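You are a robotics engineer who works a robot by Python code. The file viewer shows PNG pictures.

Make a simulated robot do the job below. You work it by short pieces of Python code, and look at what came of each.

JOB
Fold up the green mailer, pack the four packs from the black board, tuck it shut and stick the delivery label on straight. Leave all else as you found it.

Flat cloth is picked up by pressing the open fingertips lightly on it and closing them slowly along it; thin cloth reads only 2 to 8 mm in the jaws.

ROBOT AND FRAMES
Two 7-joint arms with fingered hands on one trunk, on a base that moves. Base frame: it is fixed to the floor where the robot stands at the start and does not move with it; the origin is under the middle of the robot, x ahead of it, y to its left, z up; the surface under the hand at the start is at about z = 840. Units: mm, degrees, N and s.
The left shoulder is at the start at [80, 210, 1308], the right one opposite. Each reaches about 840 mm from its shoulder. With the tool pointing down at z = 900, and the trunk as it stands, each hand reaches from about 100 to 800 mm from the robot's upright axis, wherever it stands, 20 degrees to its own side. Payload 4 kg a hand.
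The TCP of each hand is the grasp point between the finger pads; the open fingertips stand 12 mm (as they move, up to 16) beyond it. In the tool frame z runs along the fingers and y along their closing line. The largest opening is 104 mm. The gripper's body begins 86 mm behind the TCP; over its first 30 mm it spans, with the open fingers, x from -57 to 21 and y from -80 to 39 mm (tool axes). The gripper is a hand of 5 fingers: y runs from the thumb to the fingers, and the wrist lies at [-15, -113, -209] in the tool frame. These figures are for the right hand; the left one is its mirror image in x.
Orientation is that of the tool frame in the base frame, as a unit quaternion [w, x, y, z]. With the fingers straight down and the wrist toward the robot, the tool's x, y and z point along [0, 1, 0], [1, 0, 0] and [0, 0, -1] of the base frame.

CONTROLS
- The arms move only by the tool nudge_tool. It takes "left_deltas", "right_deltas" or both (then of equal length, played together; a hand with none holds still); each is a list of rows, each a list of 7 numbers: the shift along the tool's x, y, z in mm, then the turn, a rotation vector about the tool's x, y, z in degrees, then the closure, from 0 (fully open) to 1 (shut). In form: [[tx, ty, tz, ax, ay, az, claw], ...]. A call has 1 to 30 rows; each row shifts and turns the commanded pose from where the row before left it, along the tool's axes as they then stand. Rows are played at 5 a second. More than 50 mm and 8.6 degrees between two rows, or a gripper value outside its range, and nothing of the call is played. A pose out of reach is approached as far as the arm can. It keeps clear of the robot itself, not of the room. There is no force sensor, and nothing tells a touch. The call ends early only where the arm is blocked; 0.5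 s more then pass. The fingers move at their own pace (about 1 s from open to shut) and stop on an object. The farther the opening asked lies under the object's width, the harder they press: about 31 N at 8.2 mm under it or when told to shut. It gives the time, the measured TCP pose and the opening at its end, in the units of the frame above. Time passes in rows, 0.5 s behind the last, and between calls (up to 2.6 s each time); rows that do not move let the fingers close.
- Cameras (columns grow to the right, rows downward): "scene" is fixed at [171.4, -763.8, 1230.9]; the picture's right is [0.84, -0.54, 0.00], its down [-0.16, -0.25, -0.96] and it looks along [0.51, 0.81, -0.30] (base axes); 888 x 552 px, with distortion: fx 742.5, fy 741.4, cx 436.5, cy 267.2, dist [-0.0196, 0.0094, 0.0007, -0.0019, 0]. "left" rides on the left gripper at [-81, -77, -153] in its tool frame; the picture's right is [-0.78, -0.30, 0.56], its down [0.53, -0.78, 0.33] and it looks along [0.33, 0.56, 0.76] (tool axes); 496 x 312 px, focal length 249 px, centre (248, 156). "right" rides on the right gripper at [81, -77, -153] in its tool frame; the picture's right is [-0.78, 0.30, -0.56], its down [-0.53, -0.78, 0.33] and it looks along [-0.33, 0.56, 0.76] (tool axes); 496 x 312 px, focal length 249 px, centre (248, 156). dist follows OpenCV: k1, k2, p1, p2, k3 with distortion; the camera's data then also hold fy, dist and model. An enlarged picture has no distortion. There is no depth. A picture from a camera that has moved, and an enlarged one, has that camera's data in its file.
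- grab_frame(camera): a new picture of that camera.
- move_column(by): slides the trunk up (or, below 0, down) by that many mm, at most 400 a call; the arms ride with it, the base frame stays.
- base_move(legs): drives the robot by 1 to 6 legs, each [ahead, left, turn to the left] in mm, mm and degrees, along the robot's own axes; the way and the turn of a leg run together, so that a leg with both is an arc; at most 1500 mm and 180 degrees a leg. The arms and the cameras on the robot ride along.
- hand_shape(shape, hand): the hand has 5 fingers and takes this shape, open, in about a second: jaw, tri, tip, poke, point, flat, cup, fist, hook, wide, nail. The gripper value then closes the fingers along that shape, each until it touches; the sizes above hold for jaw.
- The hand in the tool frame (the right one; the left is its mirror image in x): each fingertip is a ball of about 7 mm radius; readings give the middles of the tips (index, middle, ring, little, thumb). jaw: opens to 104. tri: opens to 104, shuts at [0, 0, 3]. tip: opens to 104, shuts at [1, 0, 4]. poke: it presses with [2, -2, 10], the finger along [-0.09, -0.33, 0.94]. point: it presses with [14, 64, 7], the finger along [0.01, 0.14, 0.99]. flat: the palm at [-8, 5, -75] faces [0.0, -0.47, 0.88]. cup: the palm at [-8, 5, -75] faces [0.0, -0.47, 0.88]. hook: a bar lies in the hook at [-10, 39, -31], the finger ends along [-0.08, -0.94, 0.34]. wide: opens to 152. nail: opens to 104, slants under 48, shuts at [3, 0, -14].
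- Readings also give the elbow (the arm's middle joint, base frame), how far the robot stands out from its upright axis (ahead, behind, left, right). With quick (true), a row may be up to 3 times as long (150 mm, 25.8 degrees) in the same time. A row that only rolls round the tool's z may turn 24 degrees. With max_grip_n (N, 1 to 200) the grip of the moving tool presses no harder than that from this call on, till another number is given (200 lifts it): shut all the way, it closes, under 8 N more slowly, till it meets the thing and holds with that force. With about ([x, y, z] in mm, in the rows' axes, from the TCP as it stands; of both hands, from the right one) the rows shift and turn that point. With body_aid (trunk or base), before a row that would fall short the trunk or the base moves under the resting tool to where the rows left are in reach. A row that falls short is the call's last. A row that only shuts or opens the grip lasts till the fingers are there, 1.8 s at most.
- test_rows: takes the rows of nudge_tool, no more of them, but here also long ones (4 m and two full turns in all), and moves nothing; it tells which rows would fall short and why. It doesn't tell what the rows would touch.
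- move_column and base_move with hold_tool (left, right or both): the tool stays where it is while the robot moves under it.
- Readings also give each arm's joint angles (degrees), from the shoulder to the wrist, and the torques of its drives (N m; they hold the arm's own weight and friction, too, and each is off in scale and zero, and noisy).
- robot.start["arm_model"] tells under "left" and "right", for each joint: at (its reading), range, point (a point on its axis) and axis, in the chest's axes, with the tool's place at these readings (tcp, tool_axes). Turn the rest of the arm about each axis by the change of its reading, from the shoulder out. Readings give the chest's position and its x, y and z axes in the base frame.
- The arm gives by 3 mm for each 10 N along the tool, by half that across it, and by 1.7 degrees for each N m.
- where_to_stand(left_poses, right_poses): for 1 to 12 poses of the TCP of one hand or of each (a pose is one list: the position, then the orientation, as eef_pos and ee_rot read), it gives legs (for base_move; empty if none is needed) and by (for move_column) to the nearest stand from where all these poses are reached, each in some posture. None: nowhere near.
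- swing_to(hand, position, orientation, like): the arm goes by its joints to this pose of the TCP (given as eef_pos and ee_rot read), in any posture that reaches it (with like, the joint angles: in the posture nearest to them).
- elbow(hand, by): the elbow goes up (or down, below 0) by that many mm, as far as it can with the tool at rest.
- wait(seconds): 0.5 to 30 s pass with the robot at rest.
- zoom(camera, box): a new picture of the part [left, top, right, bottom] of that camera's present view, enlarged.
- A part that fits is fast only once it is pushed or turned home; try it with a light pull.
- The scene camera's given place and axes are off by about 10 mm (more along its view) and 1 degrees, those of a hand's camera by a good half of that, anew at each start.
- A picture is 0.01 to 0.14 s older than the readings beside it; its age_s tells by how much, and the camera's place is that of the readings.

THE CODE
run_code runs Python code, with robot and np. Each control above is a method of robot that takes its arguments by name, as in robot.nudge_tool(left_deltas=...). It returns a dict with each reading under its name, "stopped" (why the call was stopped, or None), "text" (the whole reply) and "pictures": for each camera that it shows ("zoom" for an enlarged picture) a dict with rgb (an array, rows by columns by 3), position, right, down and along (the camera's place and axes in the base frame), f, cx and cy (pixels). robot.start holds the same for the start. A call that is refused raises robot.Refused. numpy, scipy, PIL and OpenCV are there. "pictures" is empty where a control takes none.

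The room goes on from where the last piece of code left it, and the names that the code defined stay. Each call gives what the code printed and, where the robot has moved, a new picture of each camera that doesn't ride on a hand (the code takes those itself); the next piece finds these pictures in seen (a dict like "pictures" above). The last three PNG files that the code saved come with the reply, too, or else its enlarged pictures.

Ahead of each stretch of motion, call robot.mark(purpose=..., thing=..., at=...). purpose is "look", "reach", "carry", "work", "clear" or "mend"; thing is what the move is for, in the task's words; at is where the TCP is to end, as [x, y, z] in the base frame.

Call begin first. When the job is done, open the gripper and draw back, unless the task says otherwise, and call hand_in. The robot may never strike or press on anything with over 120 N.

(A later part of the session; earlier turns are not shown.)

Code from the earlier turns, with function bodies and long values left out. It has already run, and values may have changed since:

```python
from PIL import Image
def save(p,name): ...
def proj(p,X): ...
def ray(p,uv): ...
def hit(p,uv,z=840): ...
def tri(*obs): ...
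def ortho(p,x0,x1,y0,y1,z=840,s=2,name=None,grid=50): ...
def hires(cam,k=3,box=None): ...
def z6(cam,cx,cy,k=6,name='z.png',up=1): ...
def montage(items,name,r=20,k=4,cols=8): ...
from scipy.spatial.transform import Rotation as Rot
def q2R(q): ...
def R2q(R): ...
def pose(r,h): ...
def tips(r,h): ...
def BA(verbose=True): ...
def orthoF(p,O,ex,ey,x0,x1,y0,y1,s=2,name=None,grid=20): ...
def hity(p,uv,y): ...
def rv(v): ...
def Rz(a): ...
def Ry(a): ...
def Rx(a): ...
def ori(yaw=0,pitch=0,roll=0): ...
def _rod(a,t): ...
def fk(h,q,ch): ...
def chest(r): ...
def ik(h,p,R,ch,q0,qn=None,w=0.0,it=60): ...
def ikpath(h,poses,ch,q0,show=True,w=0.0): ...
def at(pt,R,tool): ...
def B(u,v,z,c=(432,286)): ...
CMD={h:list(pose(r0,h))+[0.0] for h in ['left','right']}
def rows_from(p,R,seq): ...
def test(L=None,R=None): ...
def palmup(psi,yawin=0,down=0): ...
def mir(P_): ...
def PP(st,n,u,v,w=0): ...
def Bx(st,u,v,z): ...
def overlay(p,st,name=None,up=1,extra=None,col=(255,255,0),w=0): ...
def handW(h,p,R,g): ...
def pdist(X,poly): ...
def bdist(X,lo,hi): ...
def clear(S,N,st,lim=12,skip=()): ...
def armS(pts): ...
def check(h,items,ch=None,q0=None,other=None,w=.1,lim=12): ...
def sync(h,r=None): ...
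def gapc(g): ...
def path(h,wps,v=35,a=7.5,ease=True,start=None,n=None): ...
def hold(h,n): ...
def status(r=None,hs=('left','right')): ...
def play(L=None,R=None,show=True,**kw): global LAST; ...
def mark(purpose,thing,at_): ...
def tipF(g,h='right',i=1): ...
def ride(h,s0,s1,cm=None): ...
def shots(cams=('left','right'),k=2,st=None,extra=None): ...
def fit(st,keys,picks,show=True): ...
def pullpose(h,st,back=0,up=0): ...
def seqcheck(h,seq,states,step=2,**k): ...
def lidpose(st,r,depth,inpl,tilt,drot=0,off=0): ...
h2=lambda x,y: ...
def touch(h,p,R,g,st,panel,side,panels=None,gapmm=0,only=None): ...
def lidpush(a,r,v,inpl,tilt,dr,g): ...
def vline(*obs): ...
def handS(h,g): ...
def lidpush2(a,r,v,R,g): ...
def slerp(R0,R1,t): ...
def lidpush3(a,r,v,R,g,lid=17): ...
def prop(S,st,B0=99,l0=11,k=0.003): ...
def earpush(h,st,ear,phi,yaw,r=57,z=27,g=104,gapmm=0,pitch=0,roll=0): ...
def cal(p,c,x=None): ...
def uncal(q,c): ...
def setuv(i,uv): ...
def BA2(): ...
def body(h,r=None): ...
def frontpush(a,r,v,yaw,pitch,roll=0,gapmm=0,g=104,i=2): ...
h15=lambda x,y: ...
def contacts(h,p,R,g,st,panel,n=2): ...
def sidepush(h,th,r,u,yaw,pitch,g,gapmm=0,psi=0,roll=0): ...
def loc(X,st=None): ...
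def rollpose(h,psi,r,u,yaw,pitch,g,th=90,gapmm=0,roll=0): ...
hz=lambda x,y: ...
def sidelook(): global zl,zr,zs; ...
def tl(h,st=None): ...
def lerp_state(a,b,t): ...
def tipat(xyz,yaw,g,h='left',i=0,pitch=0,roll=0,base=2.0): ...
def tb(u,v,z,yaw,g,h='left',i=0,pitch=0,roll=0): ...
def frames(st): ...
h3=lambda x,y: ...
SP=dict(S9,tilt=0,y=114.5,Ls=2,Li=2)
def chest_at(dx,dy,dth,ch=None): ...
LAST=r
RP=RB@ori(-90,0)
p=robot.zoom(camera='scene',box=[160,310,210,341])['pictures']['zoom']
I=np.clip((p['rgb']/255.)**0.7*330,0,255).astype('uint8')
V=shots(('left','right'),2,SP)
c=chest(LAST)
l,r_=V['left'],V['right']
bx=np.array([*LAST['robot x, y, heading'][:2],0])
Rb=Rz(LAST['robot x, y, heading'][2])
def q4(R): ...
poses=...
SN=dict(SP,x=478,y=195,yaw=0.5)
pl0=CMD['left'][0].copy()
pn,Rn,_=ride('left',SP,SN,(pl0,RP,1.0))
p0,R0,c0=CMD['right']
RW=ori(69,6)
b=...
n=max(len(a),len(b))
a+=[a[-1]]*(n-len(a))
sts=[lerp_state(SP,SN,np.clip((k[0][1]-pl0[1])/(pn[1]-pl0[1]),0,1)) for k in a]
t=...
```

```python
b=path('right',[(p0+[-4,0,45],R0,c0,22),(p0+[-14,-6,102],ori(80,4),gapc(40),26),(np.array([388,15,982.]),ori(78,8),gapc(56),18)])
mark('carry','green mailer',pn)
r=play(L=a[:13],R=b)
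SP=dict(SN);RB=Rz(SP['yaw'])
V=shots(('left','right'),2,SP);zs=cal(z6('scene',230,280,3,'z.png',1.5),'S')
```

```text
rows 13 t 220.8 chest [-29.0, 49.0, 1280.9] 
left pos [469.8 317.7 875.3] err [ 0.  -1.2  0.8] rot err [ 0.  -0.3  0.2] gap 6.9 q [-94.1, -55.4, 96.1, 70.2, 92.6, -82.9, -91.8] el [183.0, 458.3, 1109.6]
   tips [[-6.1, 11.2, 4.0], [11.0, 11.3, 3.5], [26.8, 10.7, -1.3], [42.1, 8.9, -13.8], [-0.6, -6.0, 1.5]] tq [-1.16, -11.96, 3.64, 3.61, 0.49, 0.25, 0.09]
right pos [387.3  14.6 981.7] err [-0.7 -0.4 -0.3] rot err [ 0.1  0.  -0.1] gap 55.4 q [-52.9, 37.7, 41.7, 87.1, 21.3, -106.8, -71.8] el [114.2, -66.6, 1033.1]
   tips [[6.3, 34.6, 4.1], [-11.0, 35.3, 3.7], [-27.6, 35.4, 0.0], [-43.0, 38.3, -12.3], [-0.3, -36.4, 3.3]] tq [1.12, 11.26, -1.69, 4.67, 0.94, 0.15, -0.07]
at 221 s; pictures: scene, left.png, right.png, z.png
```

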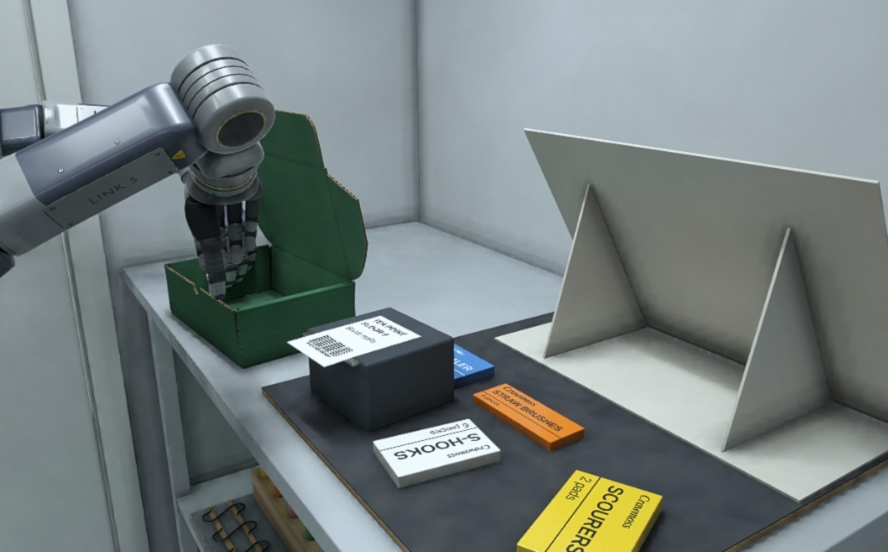

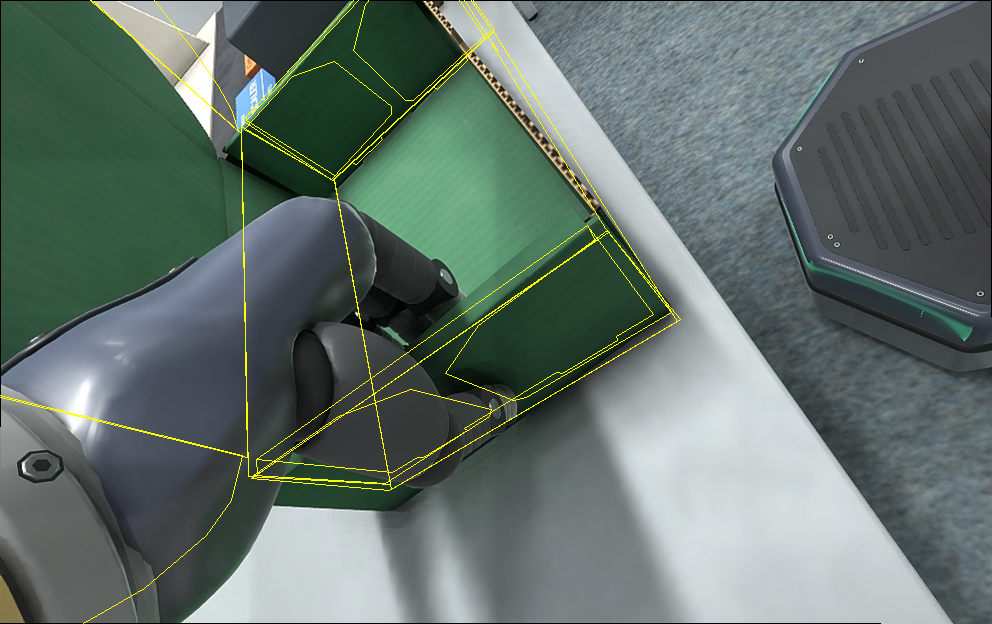

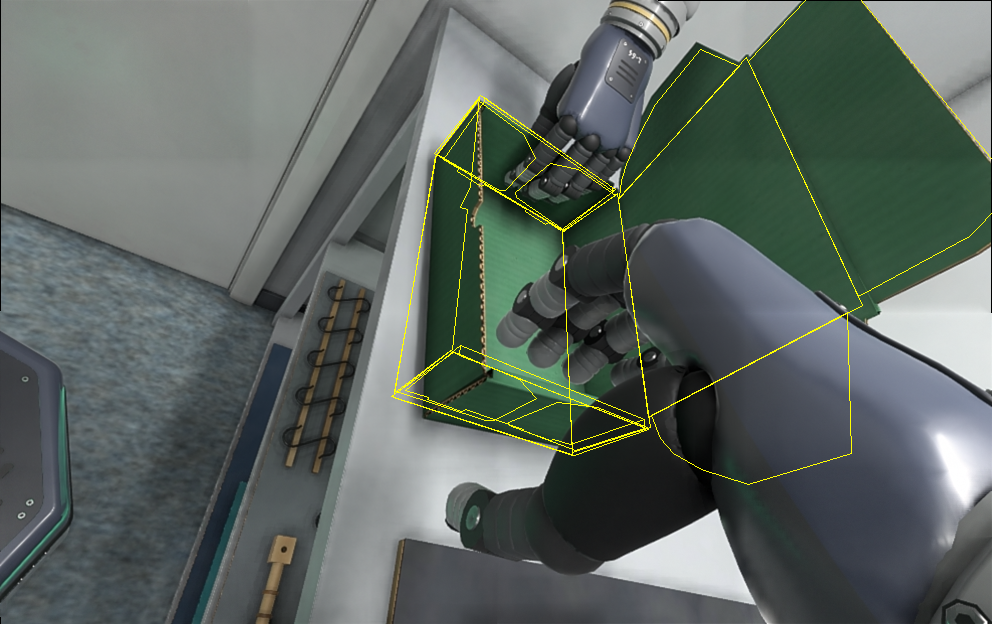

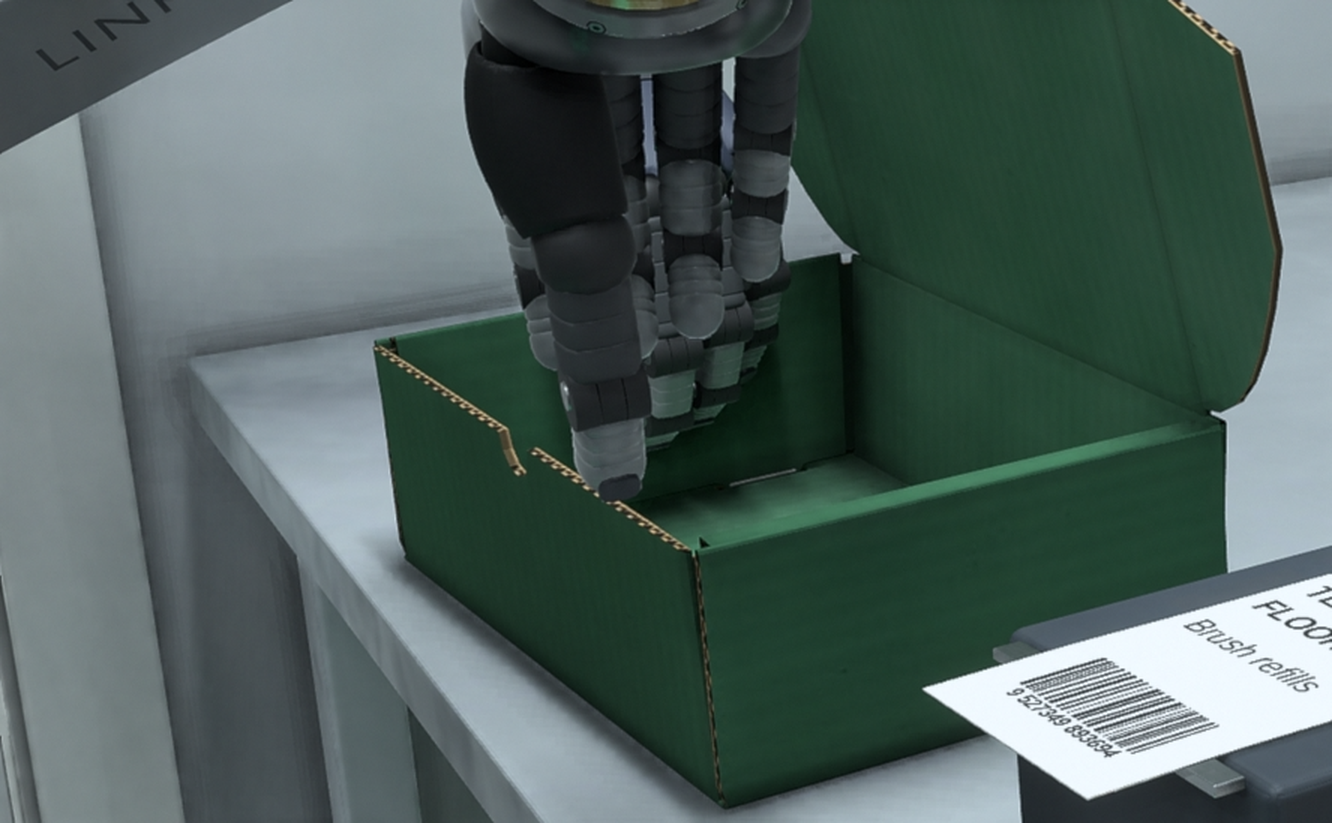

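```python
l,r_=V['left'],V['right']
pk=[('Ro',(-80.5,-123,-1.5),zs,h15(723,805)),('Ro',(-80.5,-197,-1.5),zs,h15(698,556)),('Ro',(80.5,-197,-1.5),zs,h15(1222,421)),('Lo',(-80.5,123,0),zs,h15(405,558)),('Lo',(-80.5,197,0),zs,h15(375,342)),('Ro',(-80.5,-123,-1.5),r_,(423,418)),('Lo',(-80.5,123,-1.5),l,(671,313)),('Lo',(-80.5,197,-1.5),l,(602,221)),('F',(-152,-11,0),r_,(480,226)),('WR',(277.5,-176,0),zs,h15(1237,52)),('WR',(220,-176,0),zs,h15(1278,250)),('WL',(277.5,176),r_,(697,43))]
SP=fit(SP,['x','y','yaw','F','lid'],pk);RB=Rz(SP['yaw']);tl('left')
def zoomat(cam,X,w,name,gain=330,up=1):
    base=V[cam] if cam in V else cal(robot.grab_frame(camera=cam)['pictures'][cam],cam[0].upper())
    k=base['rgb'].shape[1]/(888 if cam=='scene' else 496);c=proj(base,X)/k;h=w*0.625
    p=robot.zoom(camera=cam,box=[int(max(c[0]-w/2,0)),int(max(c[1]-h/2,0)),int(max(c[0]-w/2,0)+w),int(max(c[1]-h/2,0)+h)])['pictures']['zoom']
    I=Image.fromarray(np.clip((p['rgb']/255.)**0.7*gain,0,255).astype('uint8'))
    if up!=1:I=I.resize((int(I.width*up),int(I.height*up)),Image.LANCZOS)
    I.save(name);return cal(p,cam[0].upper())
z1=zoomat('left',Bx(SP,0,-116,3),90,'z.png',380,2.5)
z2=zoomat('scene',Bx(SP,42,116,3),50,'z2.png')
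```

```text
{'x': 489.86, 'y': 196.44, 'yaw': 5.67, 'F': 87.51, 'lid': 14.53} res mm [1.3 1.1 2.  0.4 1.1 1.1 1.1 1.3 1.8 1.  1.2 1.2]
left [[-15.0, 112.0, 29.8], [2.0, 110.4, 30.4], [17.8, 109.7, 35.3], [33.1, 110.1, 47.9], [-8.0, 128.7, 32.3]]
at 221 s; pictures: z.png, z2.png
```

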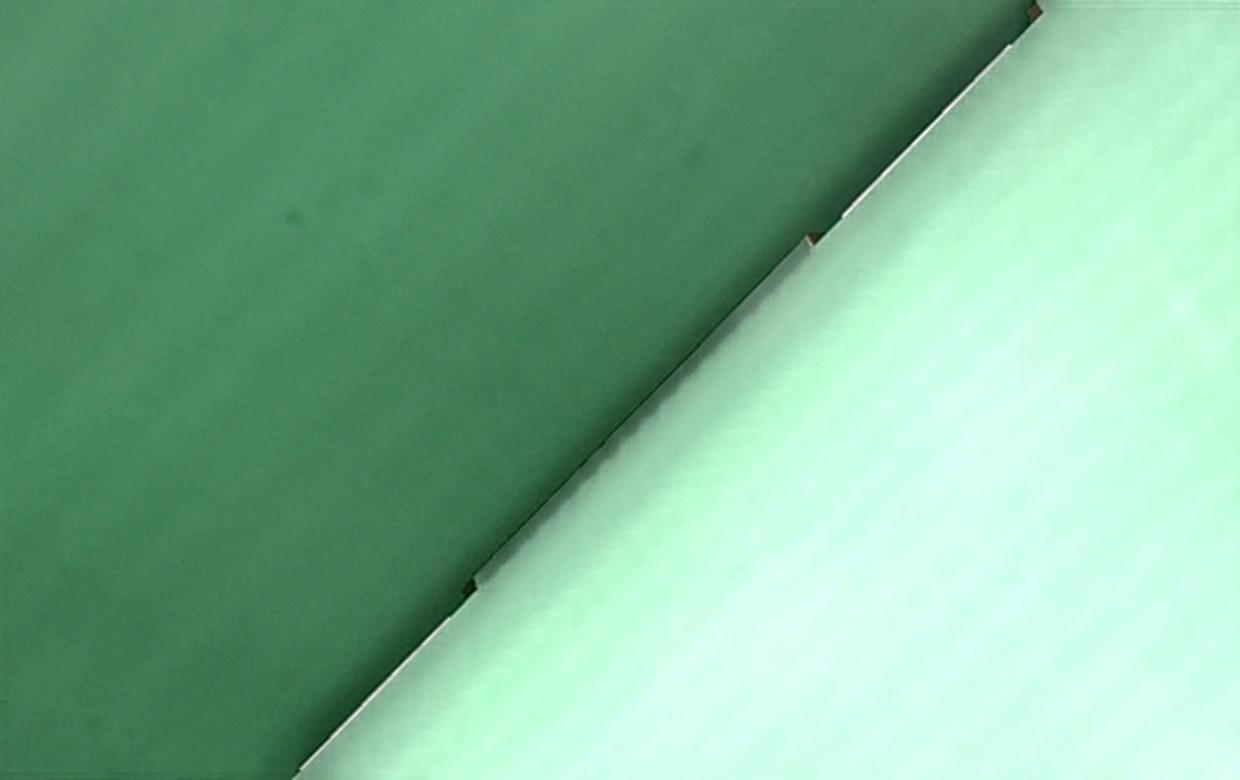

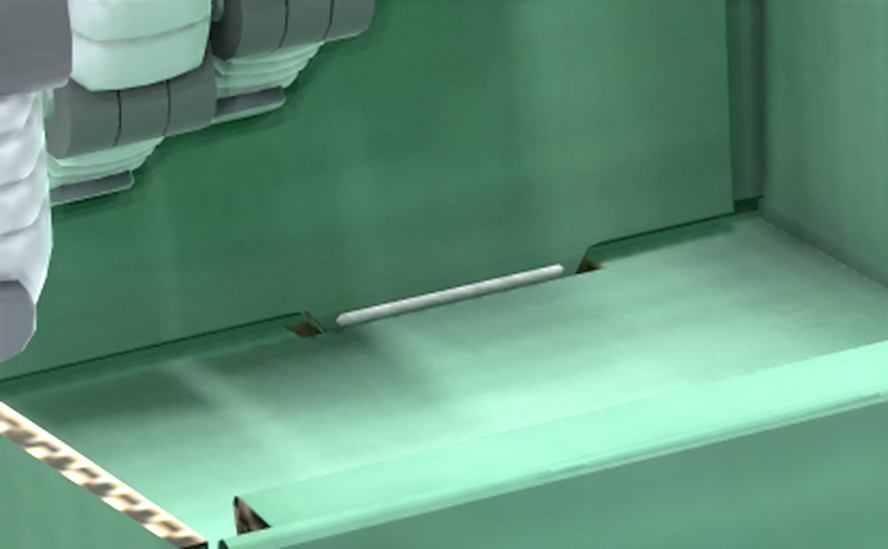

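```python
RT=RB@ori(-90,0);pT=at(Bx(SP,2,119,76+7+6),RT,tipF(30,'left',1))
pl=CMD['left'][0];Rl=CMD['left'][1]
pin=at(Bx(SP,2,99,60),RB@ori(-92,0),tipF(30,'left',1))
a=[(pl+[0,0,1],Rl,gapc(16)),(pl+[0,0,3],Rl,gapc(30))]
a+=path('left',[(pin,RB@ori(-92,0),gapc(30),14),(at(Bx(SP,2,104,88),RT,tipF(30,'left',1)),RT,gapc(30),14),(pT,RT,gapc(30),8)],start=a[-1])
o=seqcheck('left',a,SP,step=3,w=.0001,lim=10)
mark('reach','top of the left side wall of the green mailer',pT)
r=play(L=a);tl('left')
V=shots(('left','right'),2,SP);z2=zoomat('scene',Bx(SP,42,116,3),50,'z2.png')
```

```text
0        [-95 -55  96  69  93 -83 -92]  el [ 185  459 1108] wr [ 484  432 1085] ['FL:idx_tip 2', 'BL:mid_tip 4', 'Lo:idx_tip 5', 'Li:idx_tip -1', 'WL:wrist 9'] 
3        [-94 -56  97  72  93 -84 -88]  el [ 181  462 1111] wr [ 480  431 1101] ['Li:idx_tip 8', 'WL:wrist 10'] 
6        [-92 -59 100  78  94 -86 -81]  el [ 175  472 1122] wr [ 472  435 1142] ['handle:fore 19'] 
9        [-91 -59 100  76  94 -87 -83]  el [ 172  474 1125] wr [ 471  450 1144] ['Lo:mid_tip 8', 'Ls:mid_tip 6', 'Li:mid_tip 8', 'handle:fore 17'] 
rows 10 t 223.7 chest [-29.1, 49.4, 1278.2] 
left pos [465.8 335.4 934.8] err [-1.2 -0.5  0.3] rot err [ 0.  -0.1  0.3] gap 30.9 q [-90.4, -57.7, 102.7, 77.4, 92.4, -88.9, -82.6] el [167.8, 467.3, 1112.8]
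   tips [[-6.4, 21.0, 4.0], [11.5, 22.6, 3.4], [27.3, 22.1, 0.4], [43.3, 23.7, -11.9], [0.0, -22.9, 3.1]] tq [-0.55, -11.6, 4.09, 4.22, 0.71, 0.02, 0.07]
left [[-16.5, 119.6, 89.3], [1.4, 118.1, 89.9], [17.2, 118.7, 93.0], [33.2, 117.2, 105.3], [-10.3, 163.6, 90.2]]
at 224 s; pictures: scene, left.png, right.png, z2.png
```

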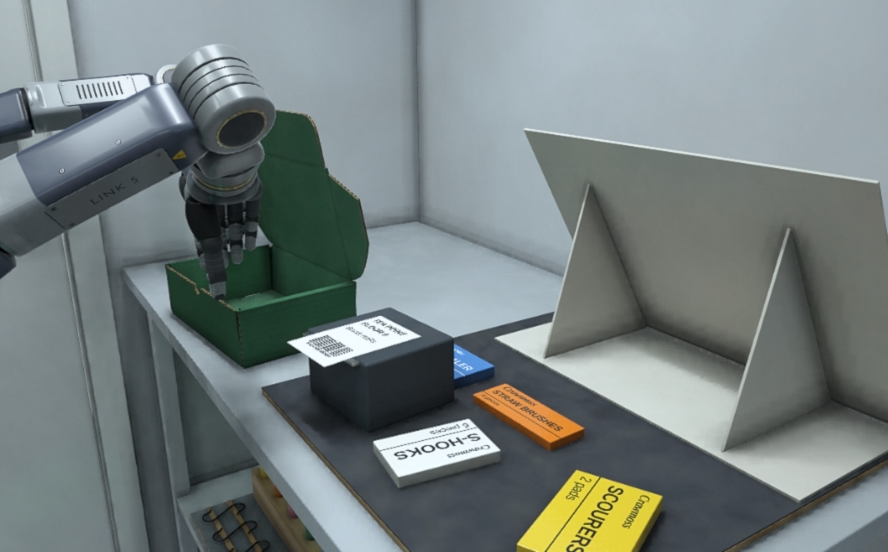

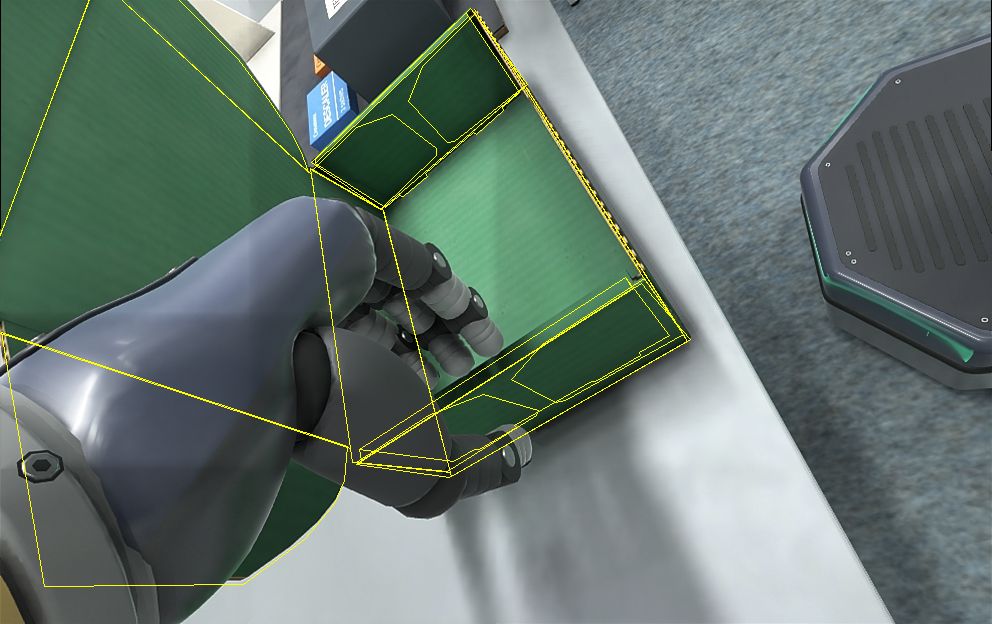

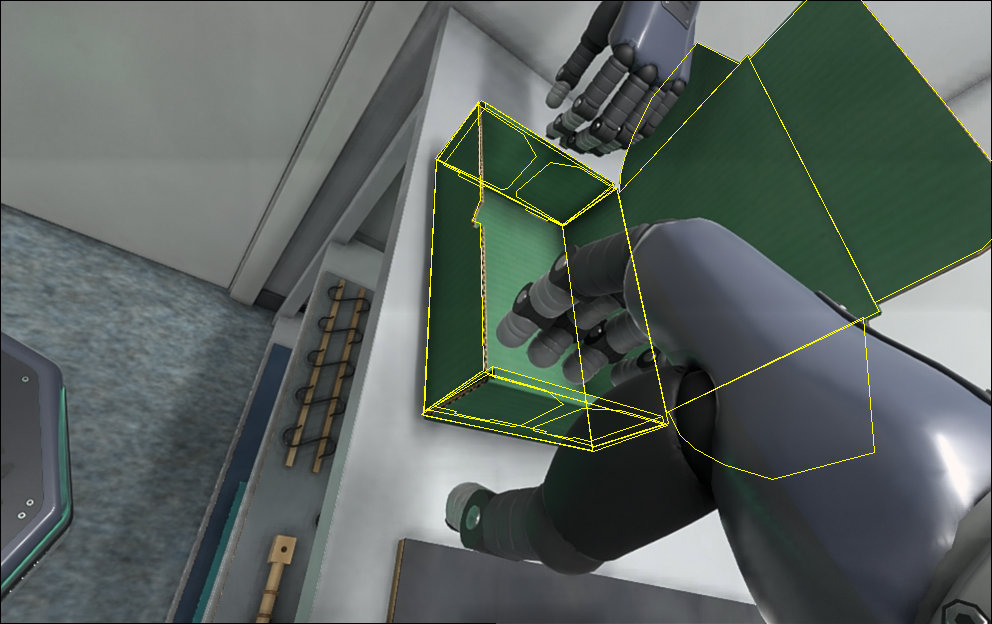

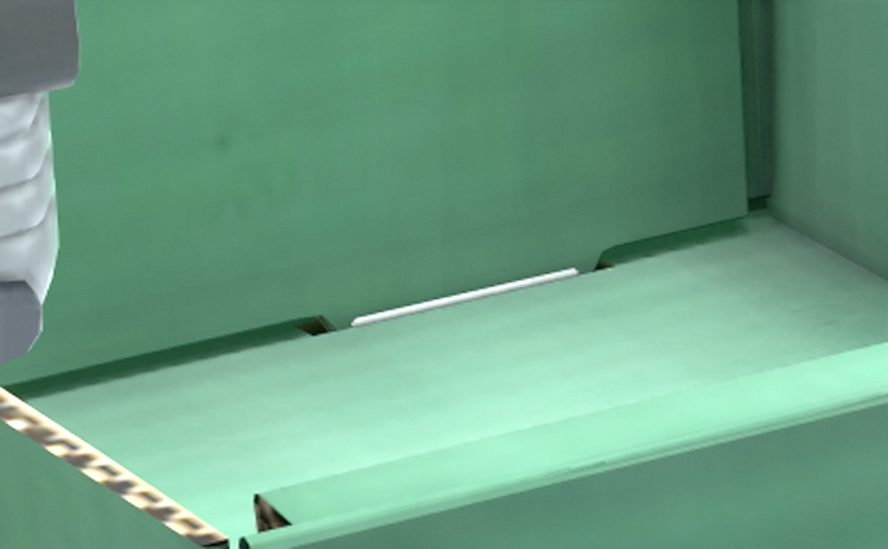

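```python
pP=pT+RB@[0,-0.5,-21]
mark('work','top of the left side wall of the green mailer',pP)
a=path('left',[(pT+RB@[0,-0.5,-5],RT,gapc(30),5),(pP,RT,gapc(30),4.5)],ease=False)
r=play(L=a);tl('left')
z2=zoomat('scene',Bx(SP,42,116,3),50,'z2.png')
zl=cal(z6('left',270,160,3,'z.png',2),'L')
```

```text
rows 5 t 225.2 chest [-30.5, 47.1, 1279.5] 
left pos [466.8 333.1 922.8] err [-0.2 -2.3  9.3] rot err [-0.7 -0.7  0.2] gap 29.4 q [-90.5, -56.4, 102.1, 75.7, 92.0, -87.5, -84.9] el [168.7, 464.5, 1107.9]
   tips [[-7.9, 21.7, 4.4], [10.4, 14.5, -1.3], [27.3, 22.1, 0.4], [43.3, 23.7, -11.9], [0.0, -22.9, 3.1]] tq [-0.65, -7.63, -1.0, 0.95, -1.8, -0.18, 0.05]
left [[-17.2, 116.5, 77.1], [1.0, 123.8, 82.9], [17.9, 116.3, 81.5], [33.8, 114.9, 94.0], [-9.5, 161.1, 77.9]]
at 225 s; pictures: scene, z2.png, z.png
```

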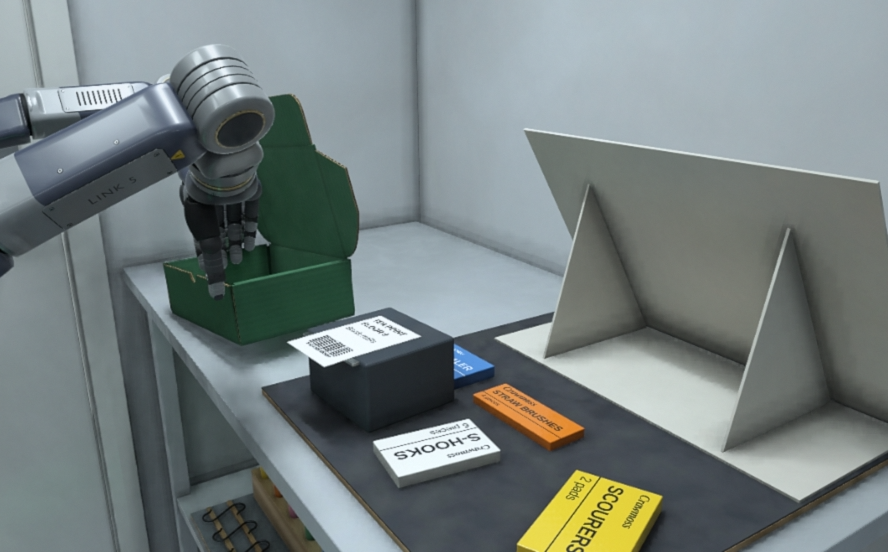

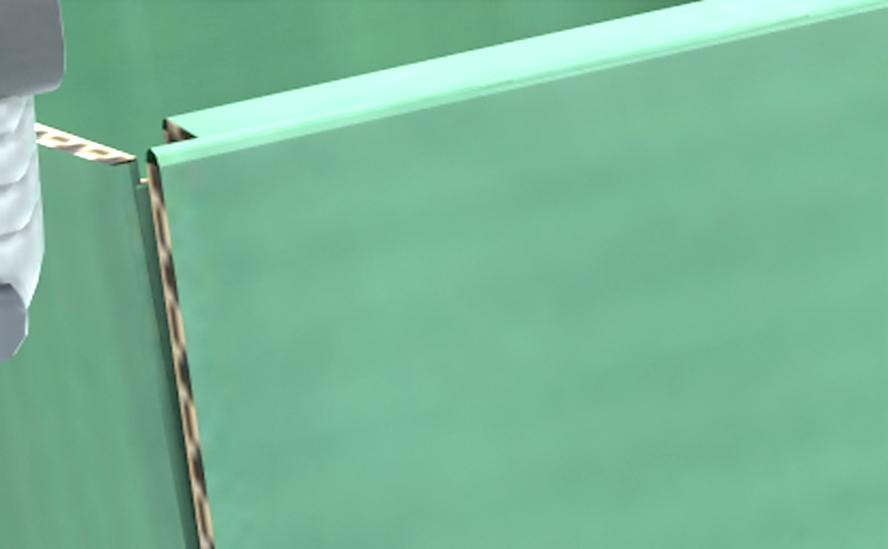

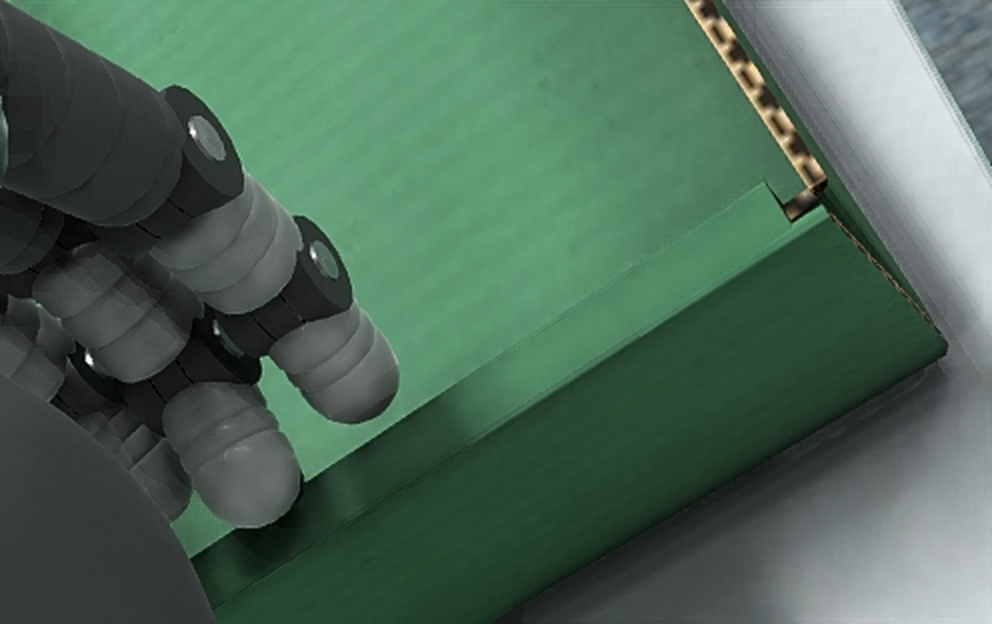

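```python
mark('mend','green mailer',pT)
a=path('left',[(pT+RB@[0,-2.5,-12],RT,gapc(30),2.2),(pT+RB@[0,-2.5,-6],RT,gapc(30),1.3),(pT+RB@[0,-2.5,-2],RT,gapc(30),2)],ease=False)
r=play(L=a);tl('left')
V=shots(('left','right'),2,SP)
z2=zoomat('scene',Bx(SP,42,116,3),50,'z2.png')
```

```text
rows 11 t 227.7 chest [-29.0, 48.5, 1278.9] 
left pos [466.6 332.2 932.4] err [-0.6 -1.2 -0.1] rot err [-0.1 -0.1  0.2] gap 32.2 q [-90.5, -57.5, 102.4, 77.5, 92.3, -88.5, -82.5] el [167.3, 466.9, 1113.1]
   tips [[-5.5, 21.1, 4.1], [10.9, 23.1, 4.3], [27.3, 22.1, 0.4], [43.3, 23.7, -11.9], [0.0, -22.9, 3.1]] tq [-0.7, -12.29, 4.14, 4.08, 0.78, 0.05, 0.04]
left [[-15.2, 116.3, 86.8], [1.2, 114.3, 86.7], [17.6, 115.4, 90.6], [33.6, 113.9, 102.9], [-9.8, 160.3, 87.8]]
at 228 s; pictures: scene, left.png, right.png, z2.png
```

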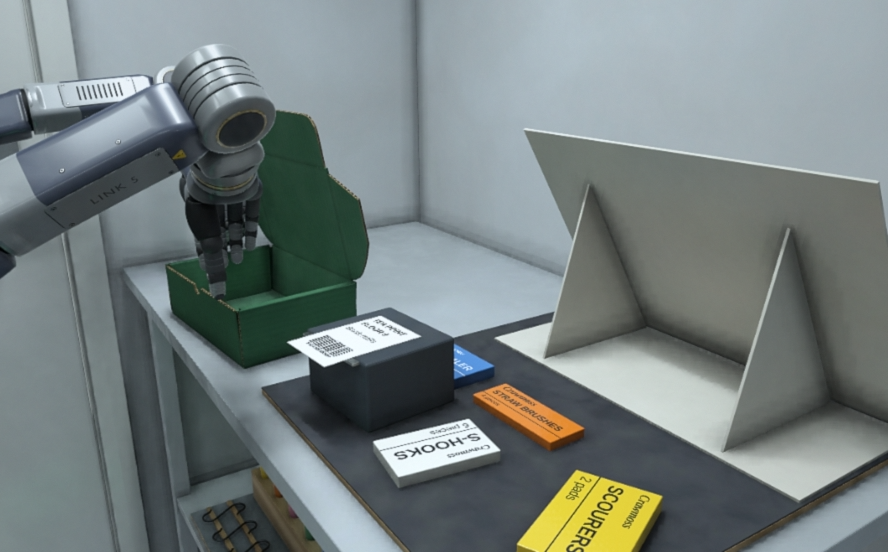

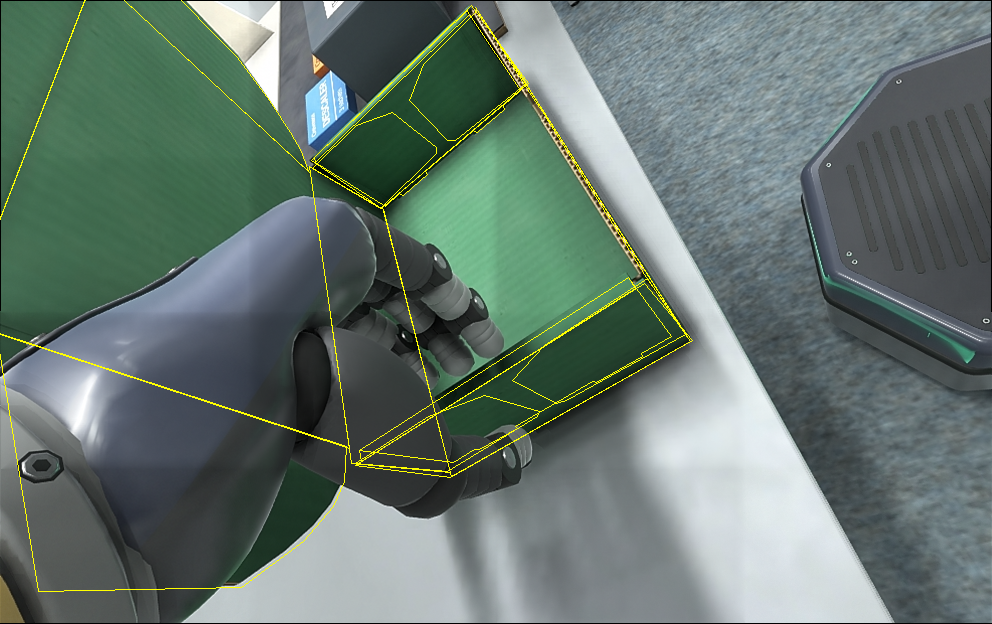

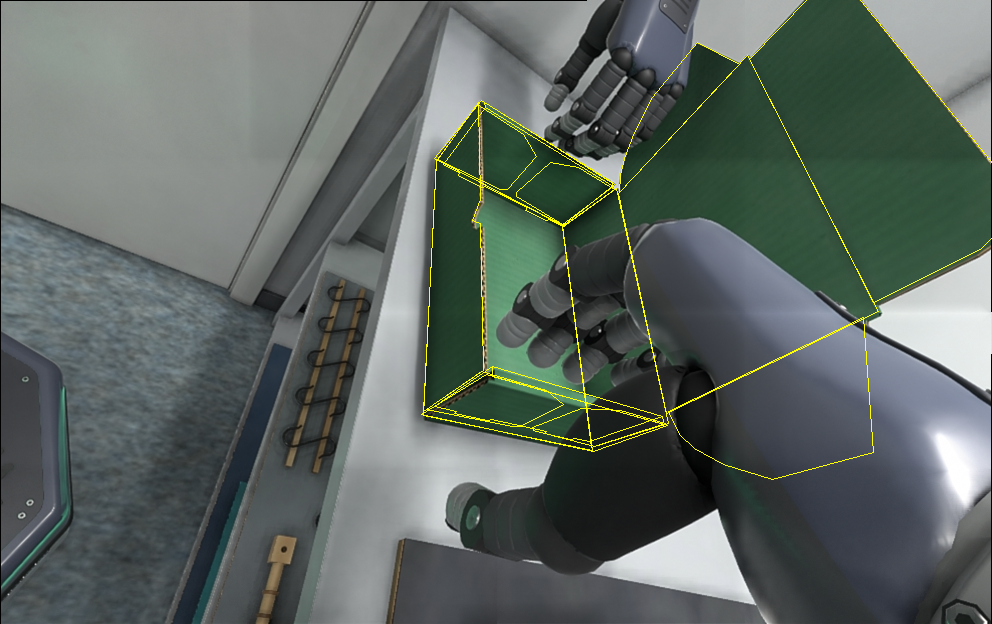

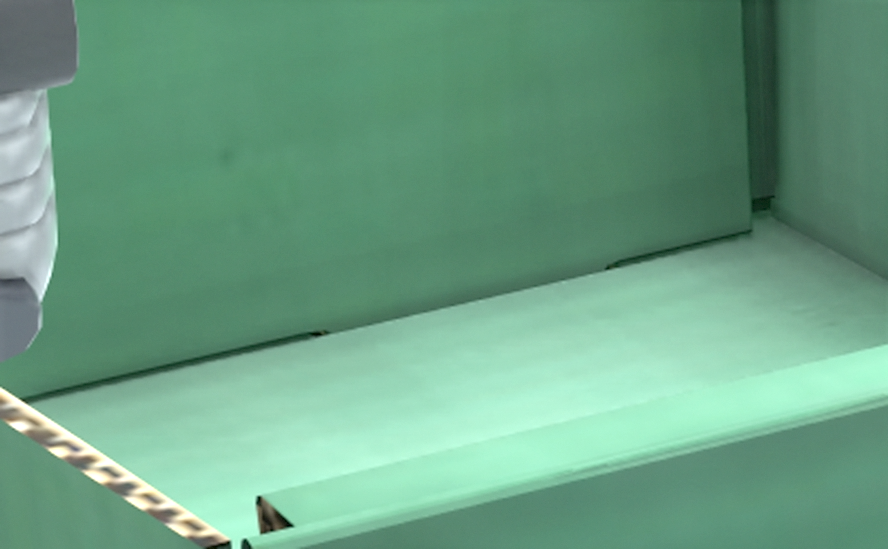

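```python
z1=zoomat('left',Bx(SP,0,-116,3),84,'z.png',380,2.5)
z3=zoomat('right',Bx(SP,0,116,3),70,'z3.png',380,2.5)
print(loc(z1['position']),loc(z3['position']))
zs=cal(z6('scene',270,295,6,'z2.png',1.5),'S')
```

```text
[-93.00507247 221.33377685 247.07172837] [-230.6117332  -240.49409776  280.24209886]
at 228 s; pictures: z.png, z3.png, z2.png
```

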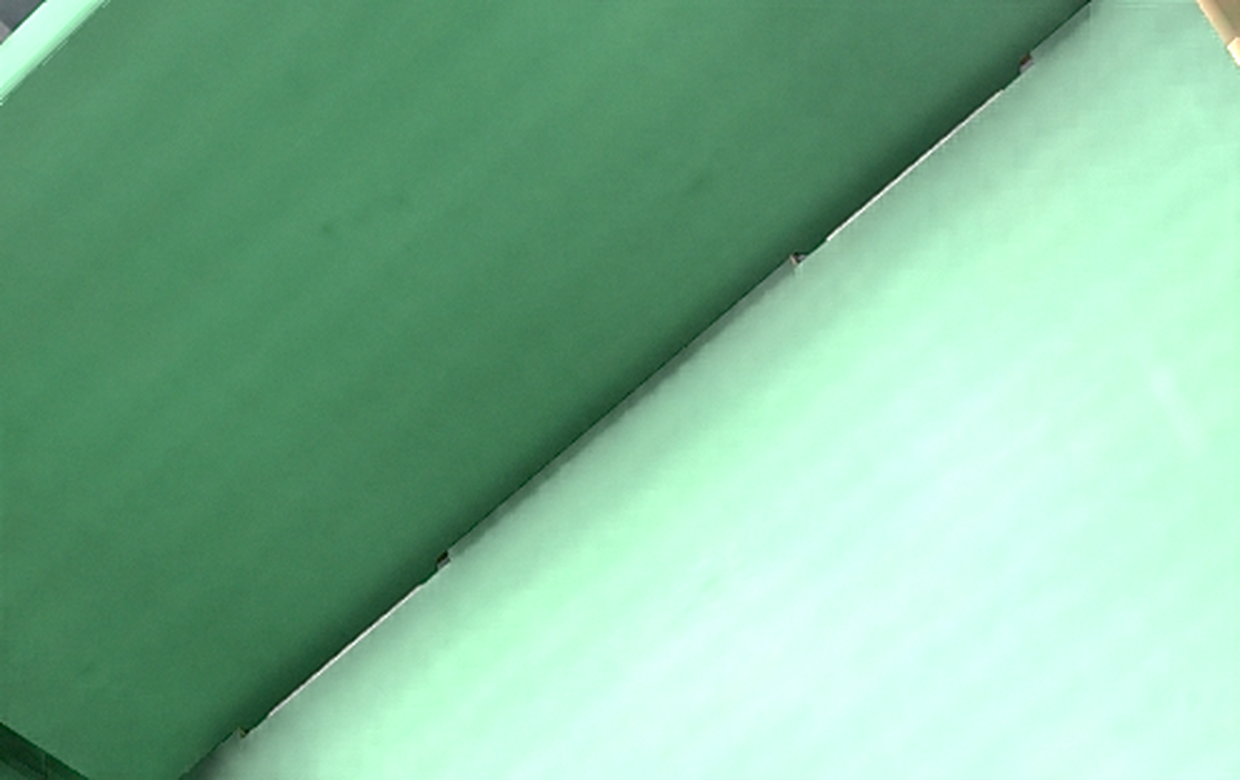

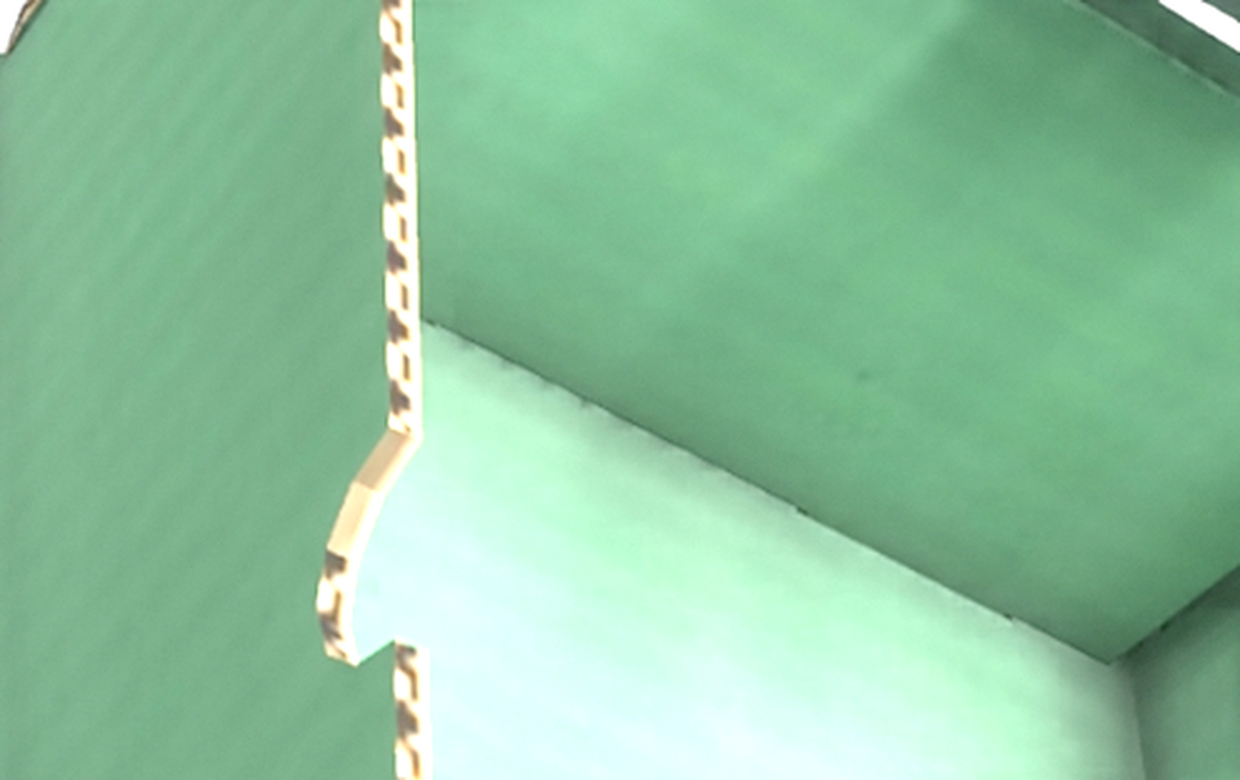

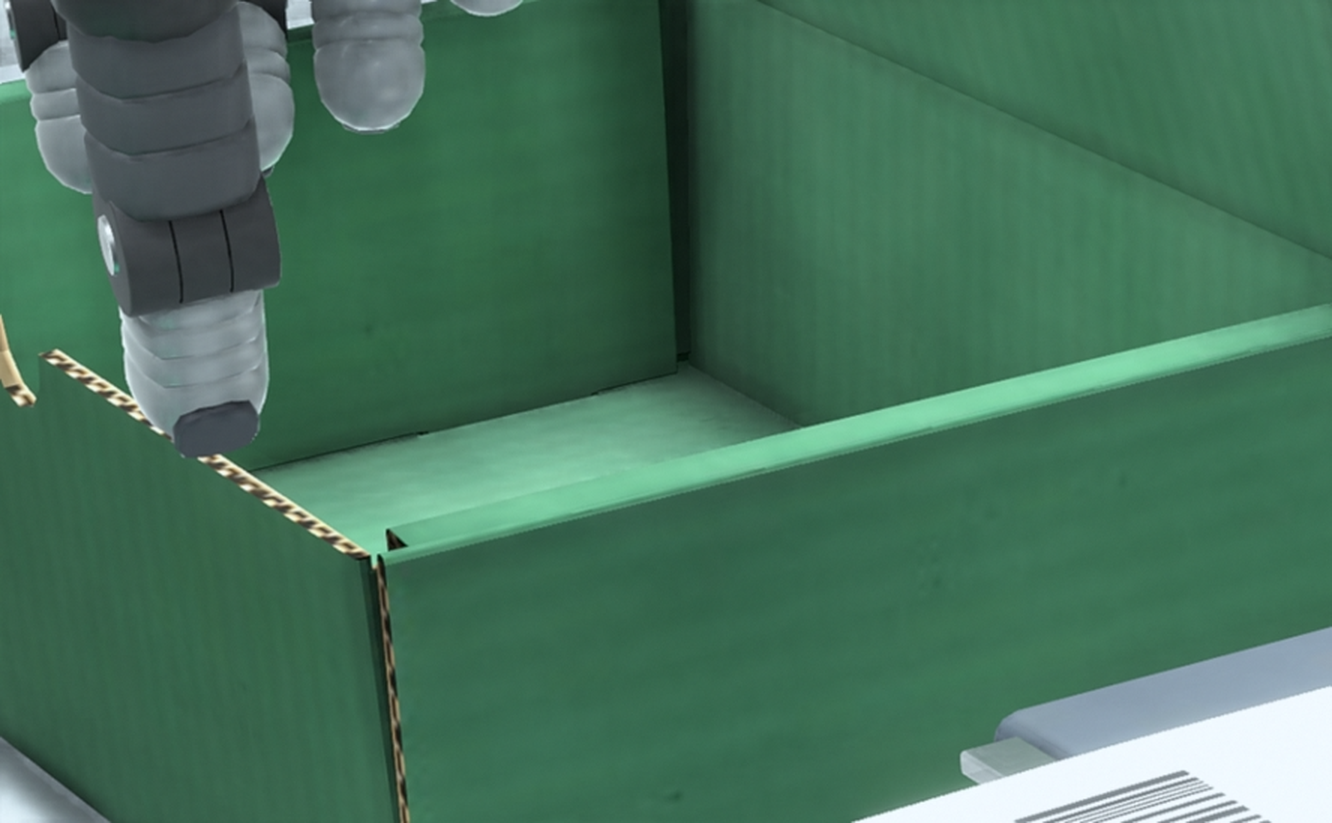

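```python
sync('right') if False else None
RT2=RB@ori(90,0);g2=42;pT2=at(Bx(SP,2,-117,76.5+7+5),RT2,tipF(g2,'right',1))
b=path('right',[(pT2+[-22,-12,22],RB@ori(86,3),gapc(46),24),(pT2,RT2,gapc(g2),14)])
o=seqcheck('right',b,SP,step=2,w=.0001,lim=10)
a=hold('left',len(b)-3)+path('left',[(pT+RB@[0,-0.5,-9.5],RT,gapc(30))],n=3,ease=False)
mark('reach','top of the right side wall of the green mailer',pT2)
r=play(L=a,R=b);tl('right');tl('left')
V=shots(('left','right'),2,SP);zr=cal(z6('right',240,160,3,'z.png',2),'R')
```

```text
0        [ -51   40   40   83   21 -106  -73]  el [ 123  -66 1038] wr [ 386 -123 1173] [] 
2        [ -45   48   35   67   18 -103  -80]  el [ 162  -69 1065] wr [ 441 -107 1168] [] 
4        [-41  55  31  50  16 -98 -85]  el [ 194  -75 1093] wr [ 486  -88 1160] [] 
6        [-38  61  28  36  14 -93 -89]  el [ 214  -81 1116] wr [ 513  -70 1150] [] 
8        [-37  63  27  30  13 -90 -90]  el [ 222  -83 1126] wr [ 521  -60 1143] ['Ro:mid_tip 8', 'Rs:mid_tip 6', 'Ri:mid_tip 7'] 
rows 9 t 229.9 chest [-28.8, 48.2, 1279.1] 
left pos [465.8 333.6 926.5] err [-1.2 -1.8  1.5] rot err [-0.2 -0.2  0.1] gap 32.3 q [-90.3, -57.0, 102.1, 76.9, 92.1, -88.1, -83.5] el [166.2, 464.7, 1112.3]
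   tips [[-6.1, 21.9, 3.4], [10.6, 21.8, 4.2], [27.3, 22.1, 0.4], [43.3, 23.7, -11.9], [0.0, -22.9, 3.1]] tq [-1.02, -11.08, 3.03, 3.34, 0.15, -0.02, 0.01]
right pos [494.4  49.9 933.4] err [-0.8 -1.4 -0.6] rot err [ 0.5  0.  -0.2] gap 41.8 q [-37.6, 62.3, 29.8, 31.5, 11.3, -90.6, -90.5] el [218.6, -77.0, 1125.5]
   tips [[5.8, 28.0, 4.1], [-11.3, 27.6, 4.8], [-26.8, 29.1, -0.2], [-42.9, 31.1, -12.0], [0.0, -28.9, 2.8]] tq [1.03, 16.39, -0.64, 4.77, 0.86, -0.03, -0.07]
right [[-15.7, -118.2, 88.0], [1.4, -118.7, 87.3], [16.9, -117.3, 92.3], [33.0, -115.4, 104.2], [-10.0, -175.1, 88.9]]
left [[-16.5, 116.9, 81.7], [0.2, 117.1, 80.9], [16.9, 116.8, 84.8], [32.9, 115.3, 97.2], [-10.4, 161.8, 81.8]]
at 230 s; pictures: scene, left.png, right.png, z.png
```

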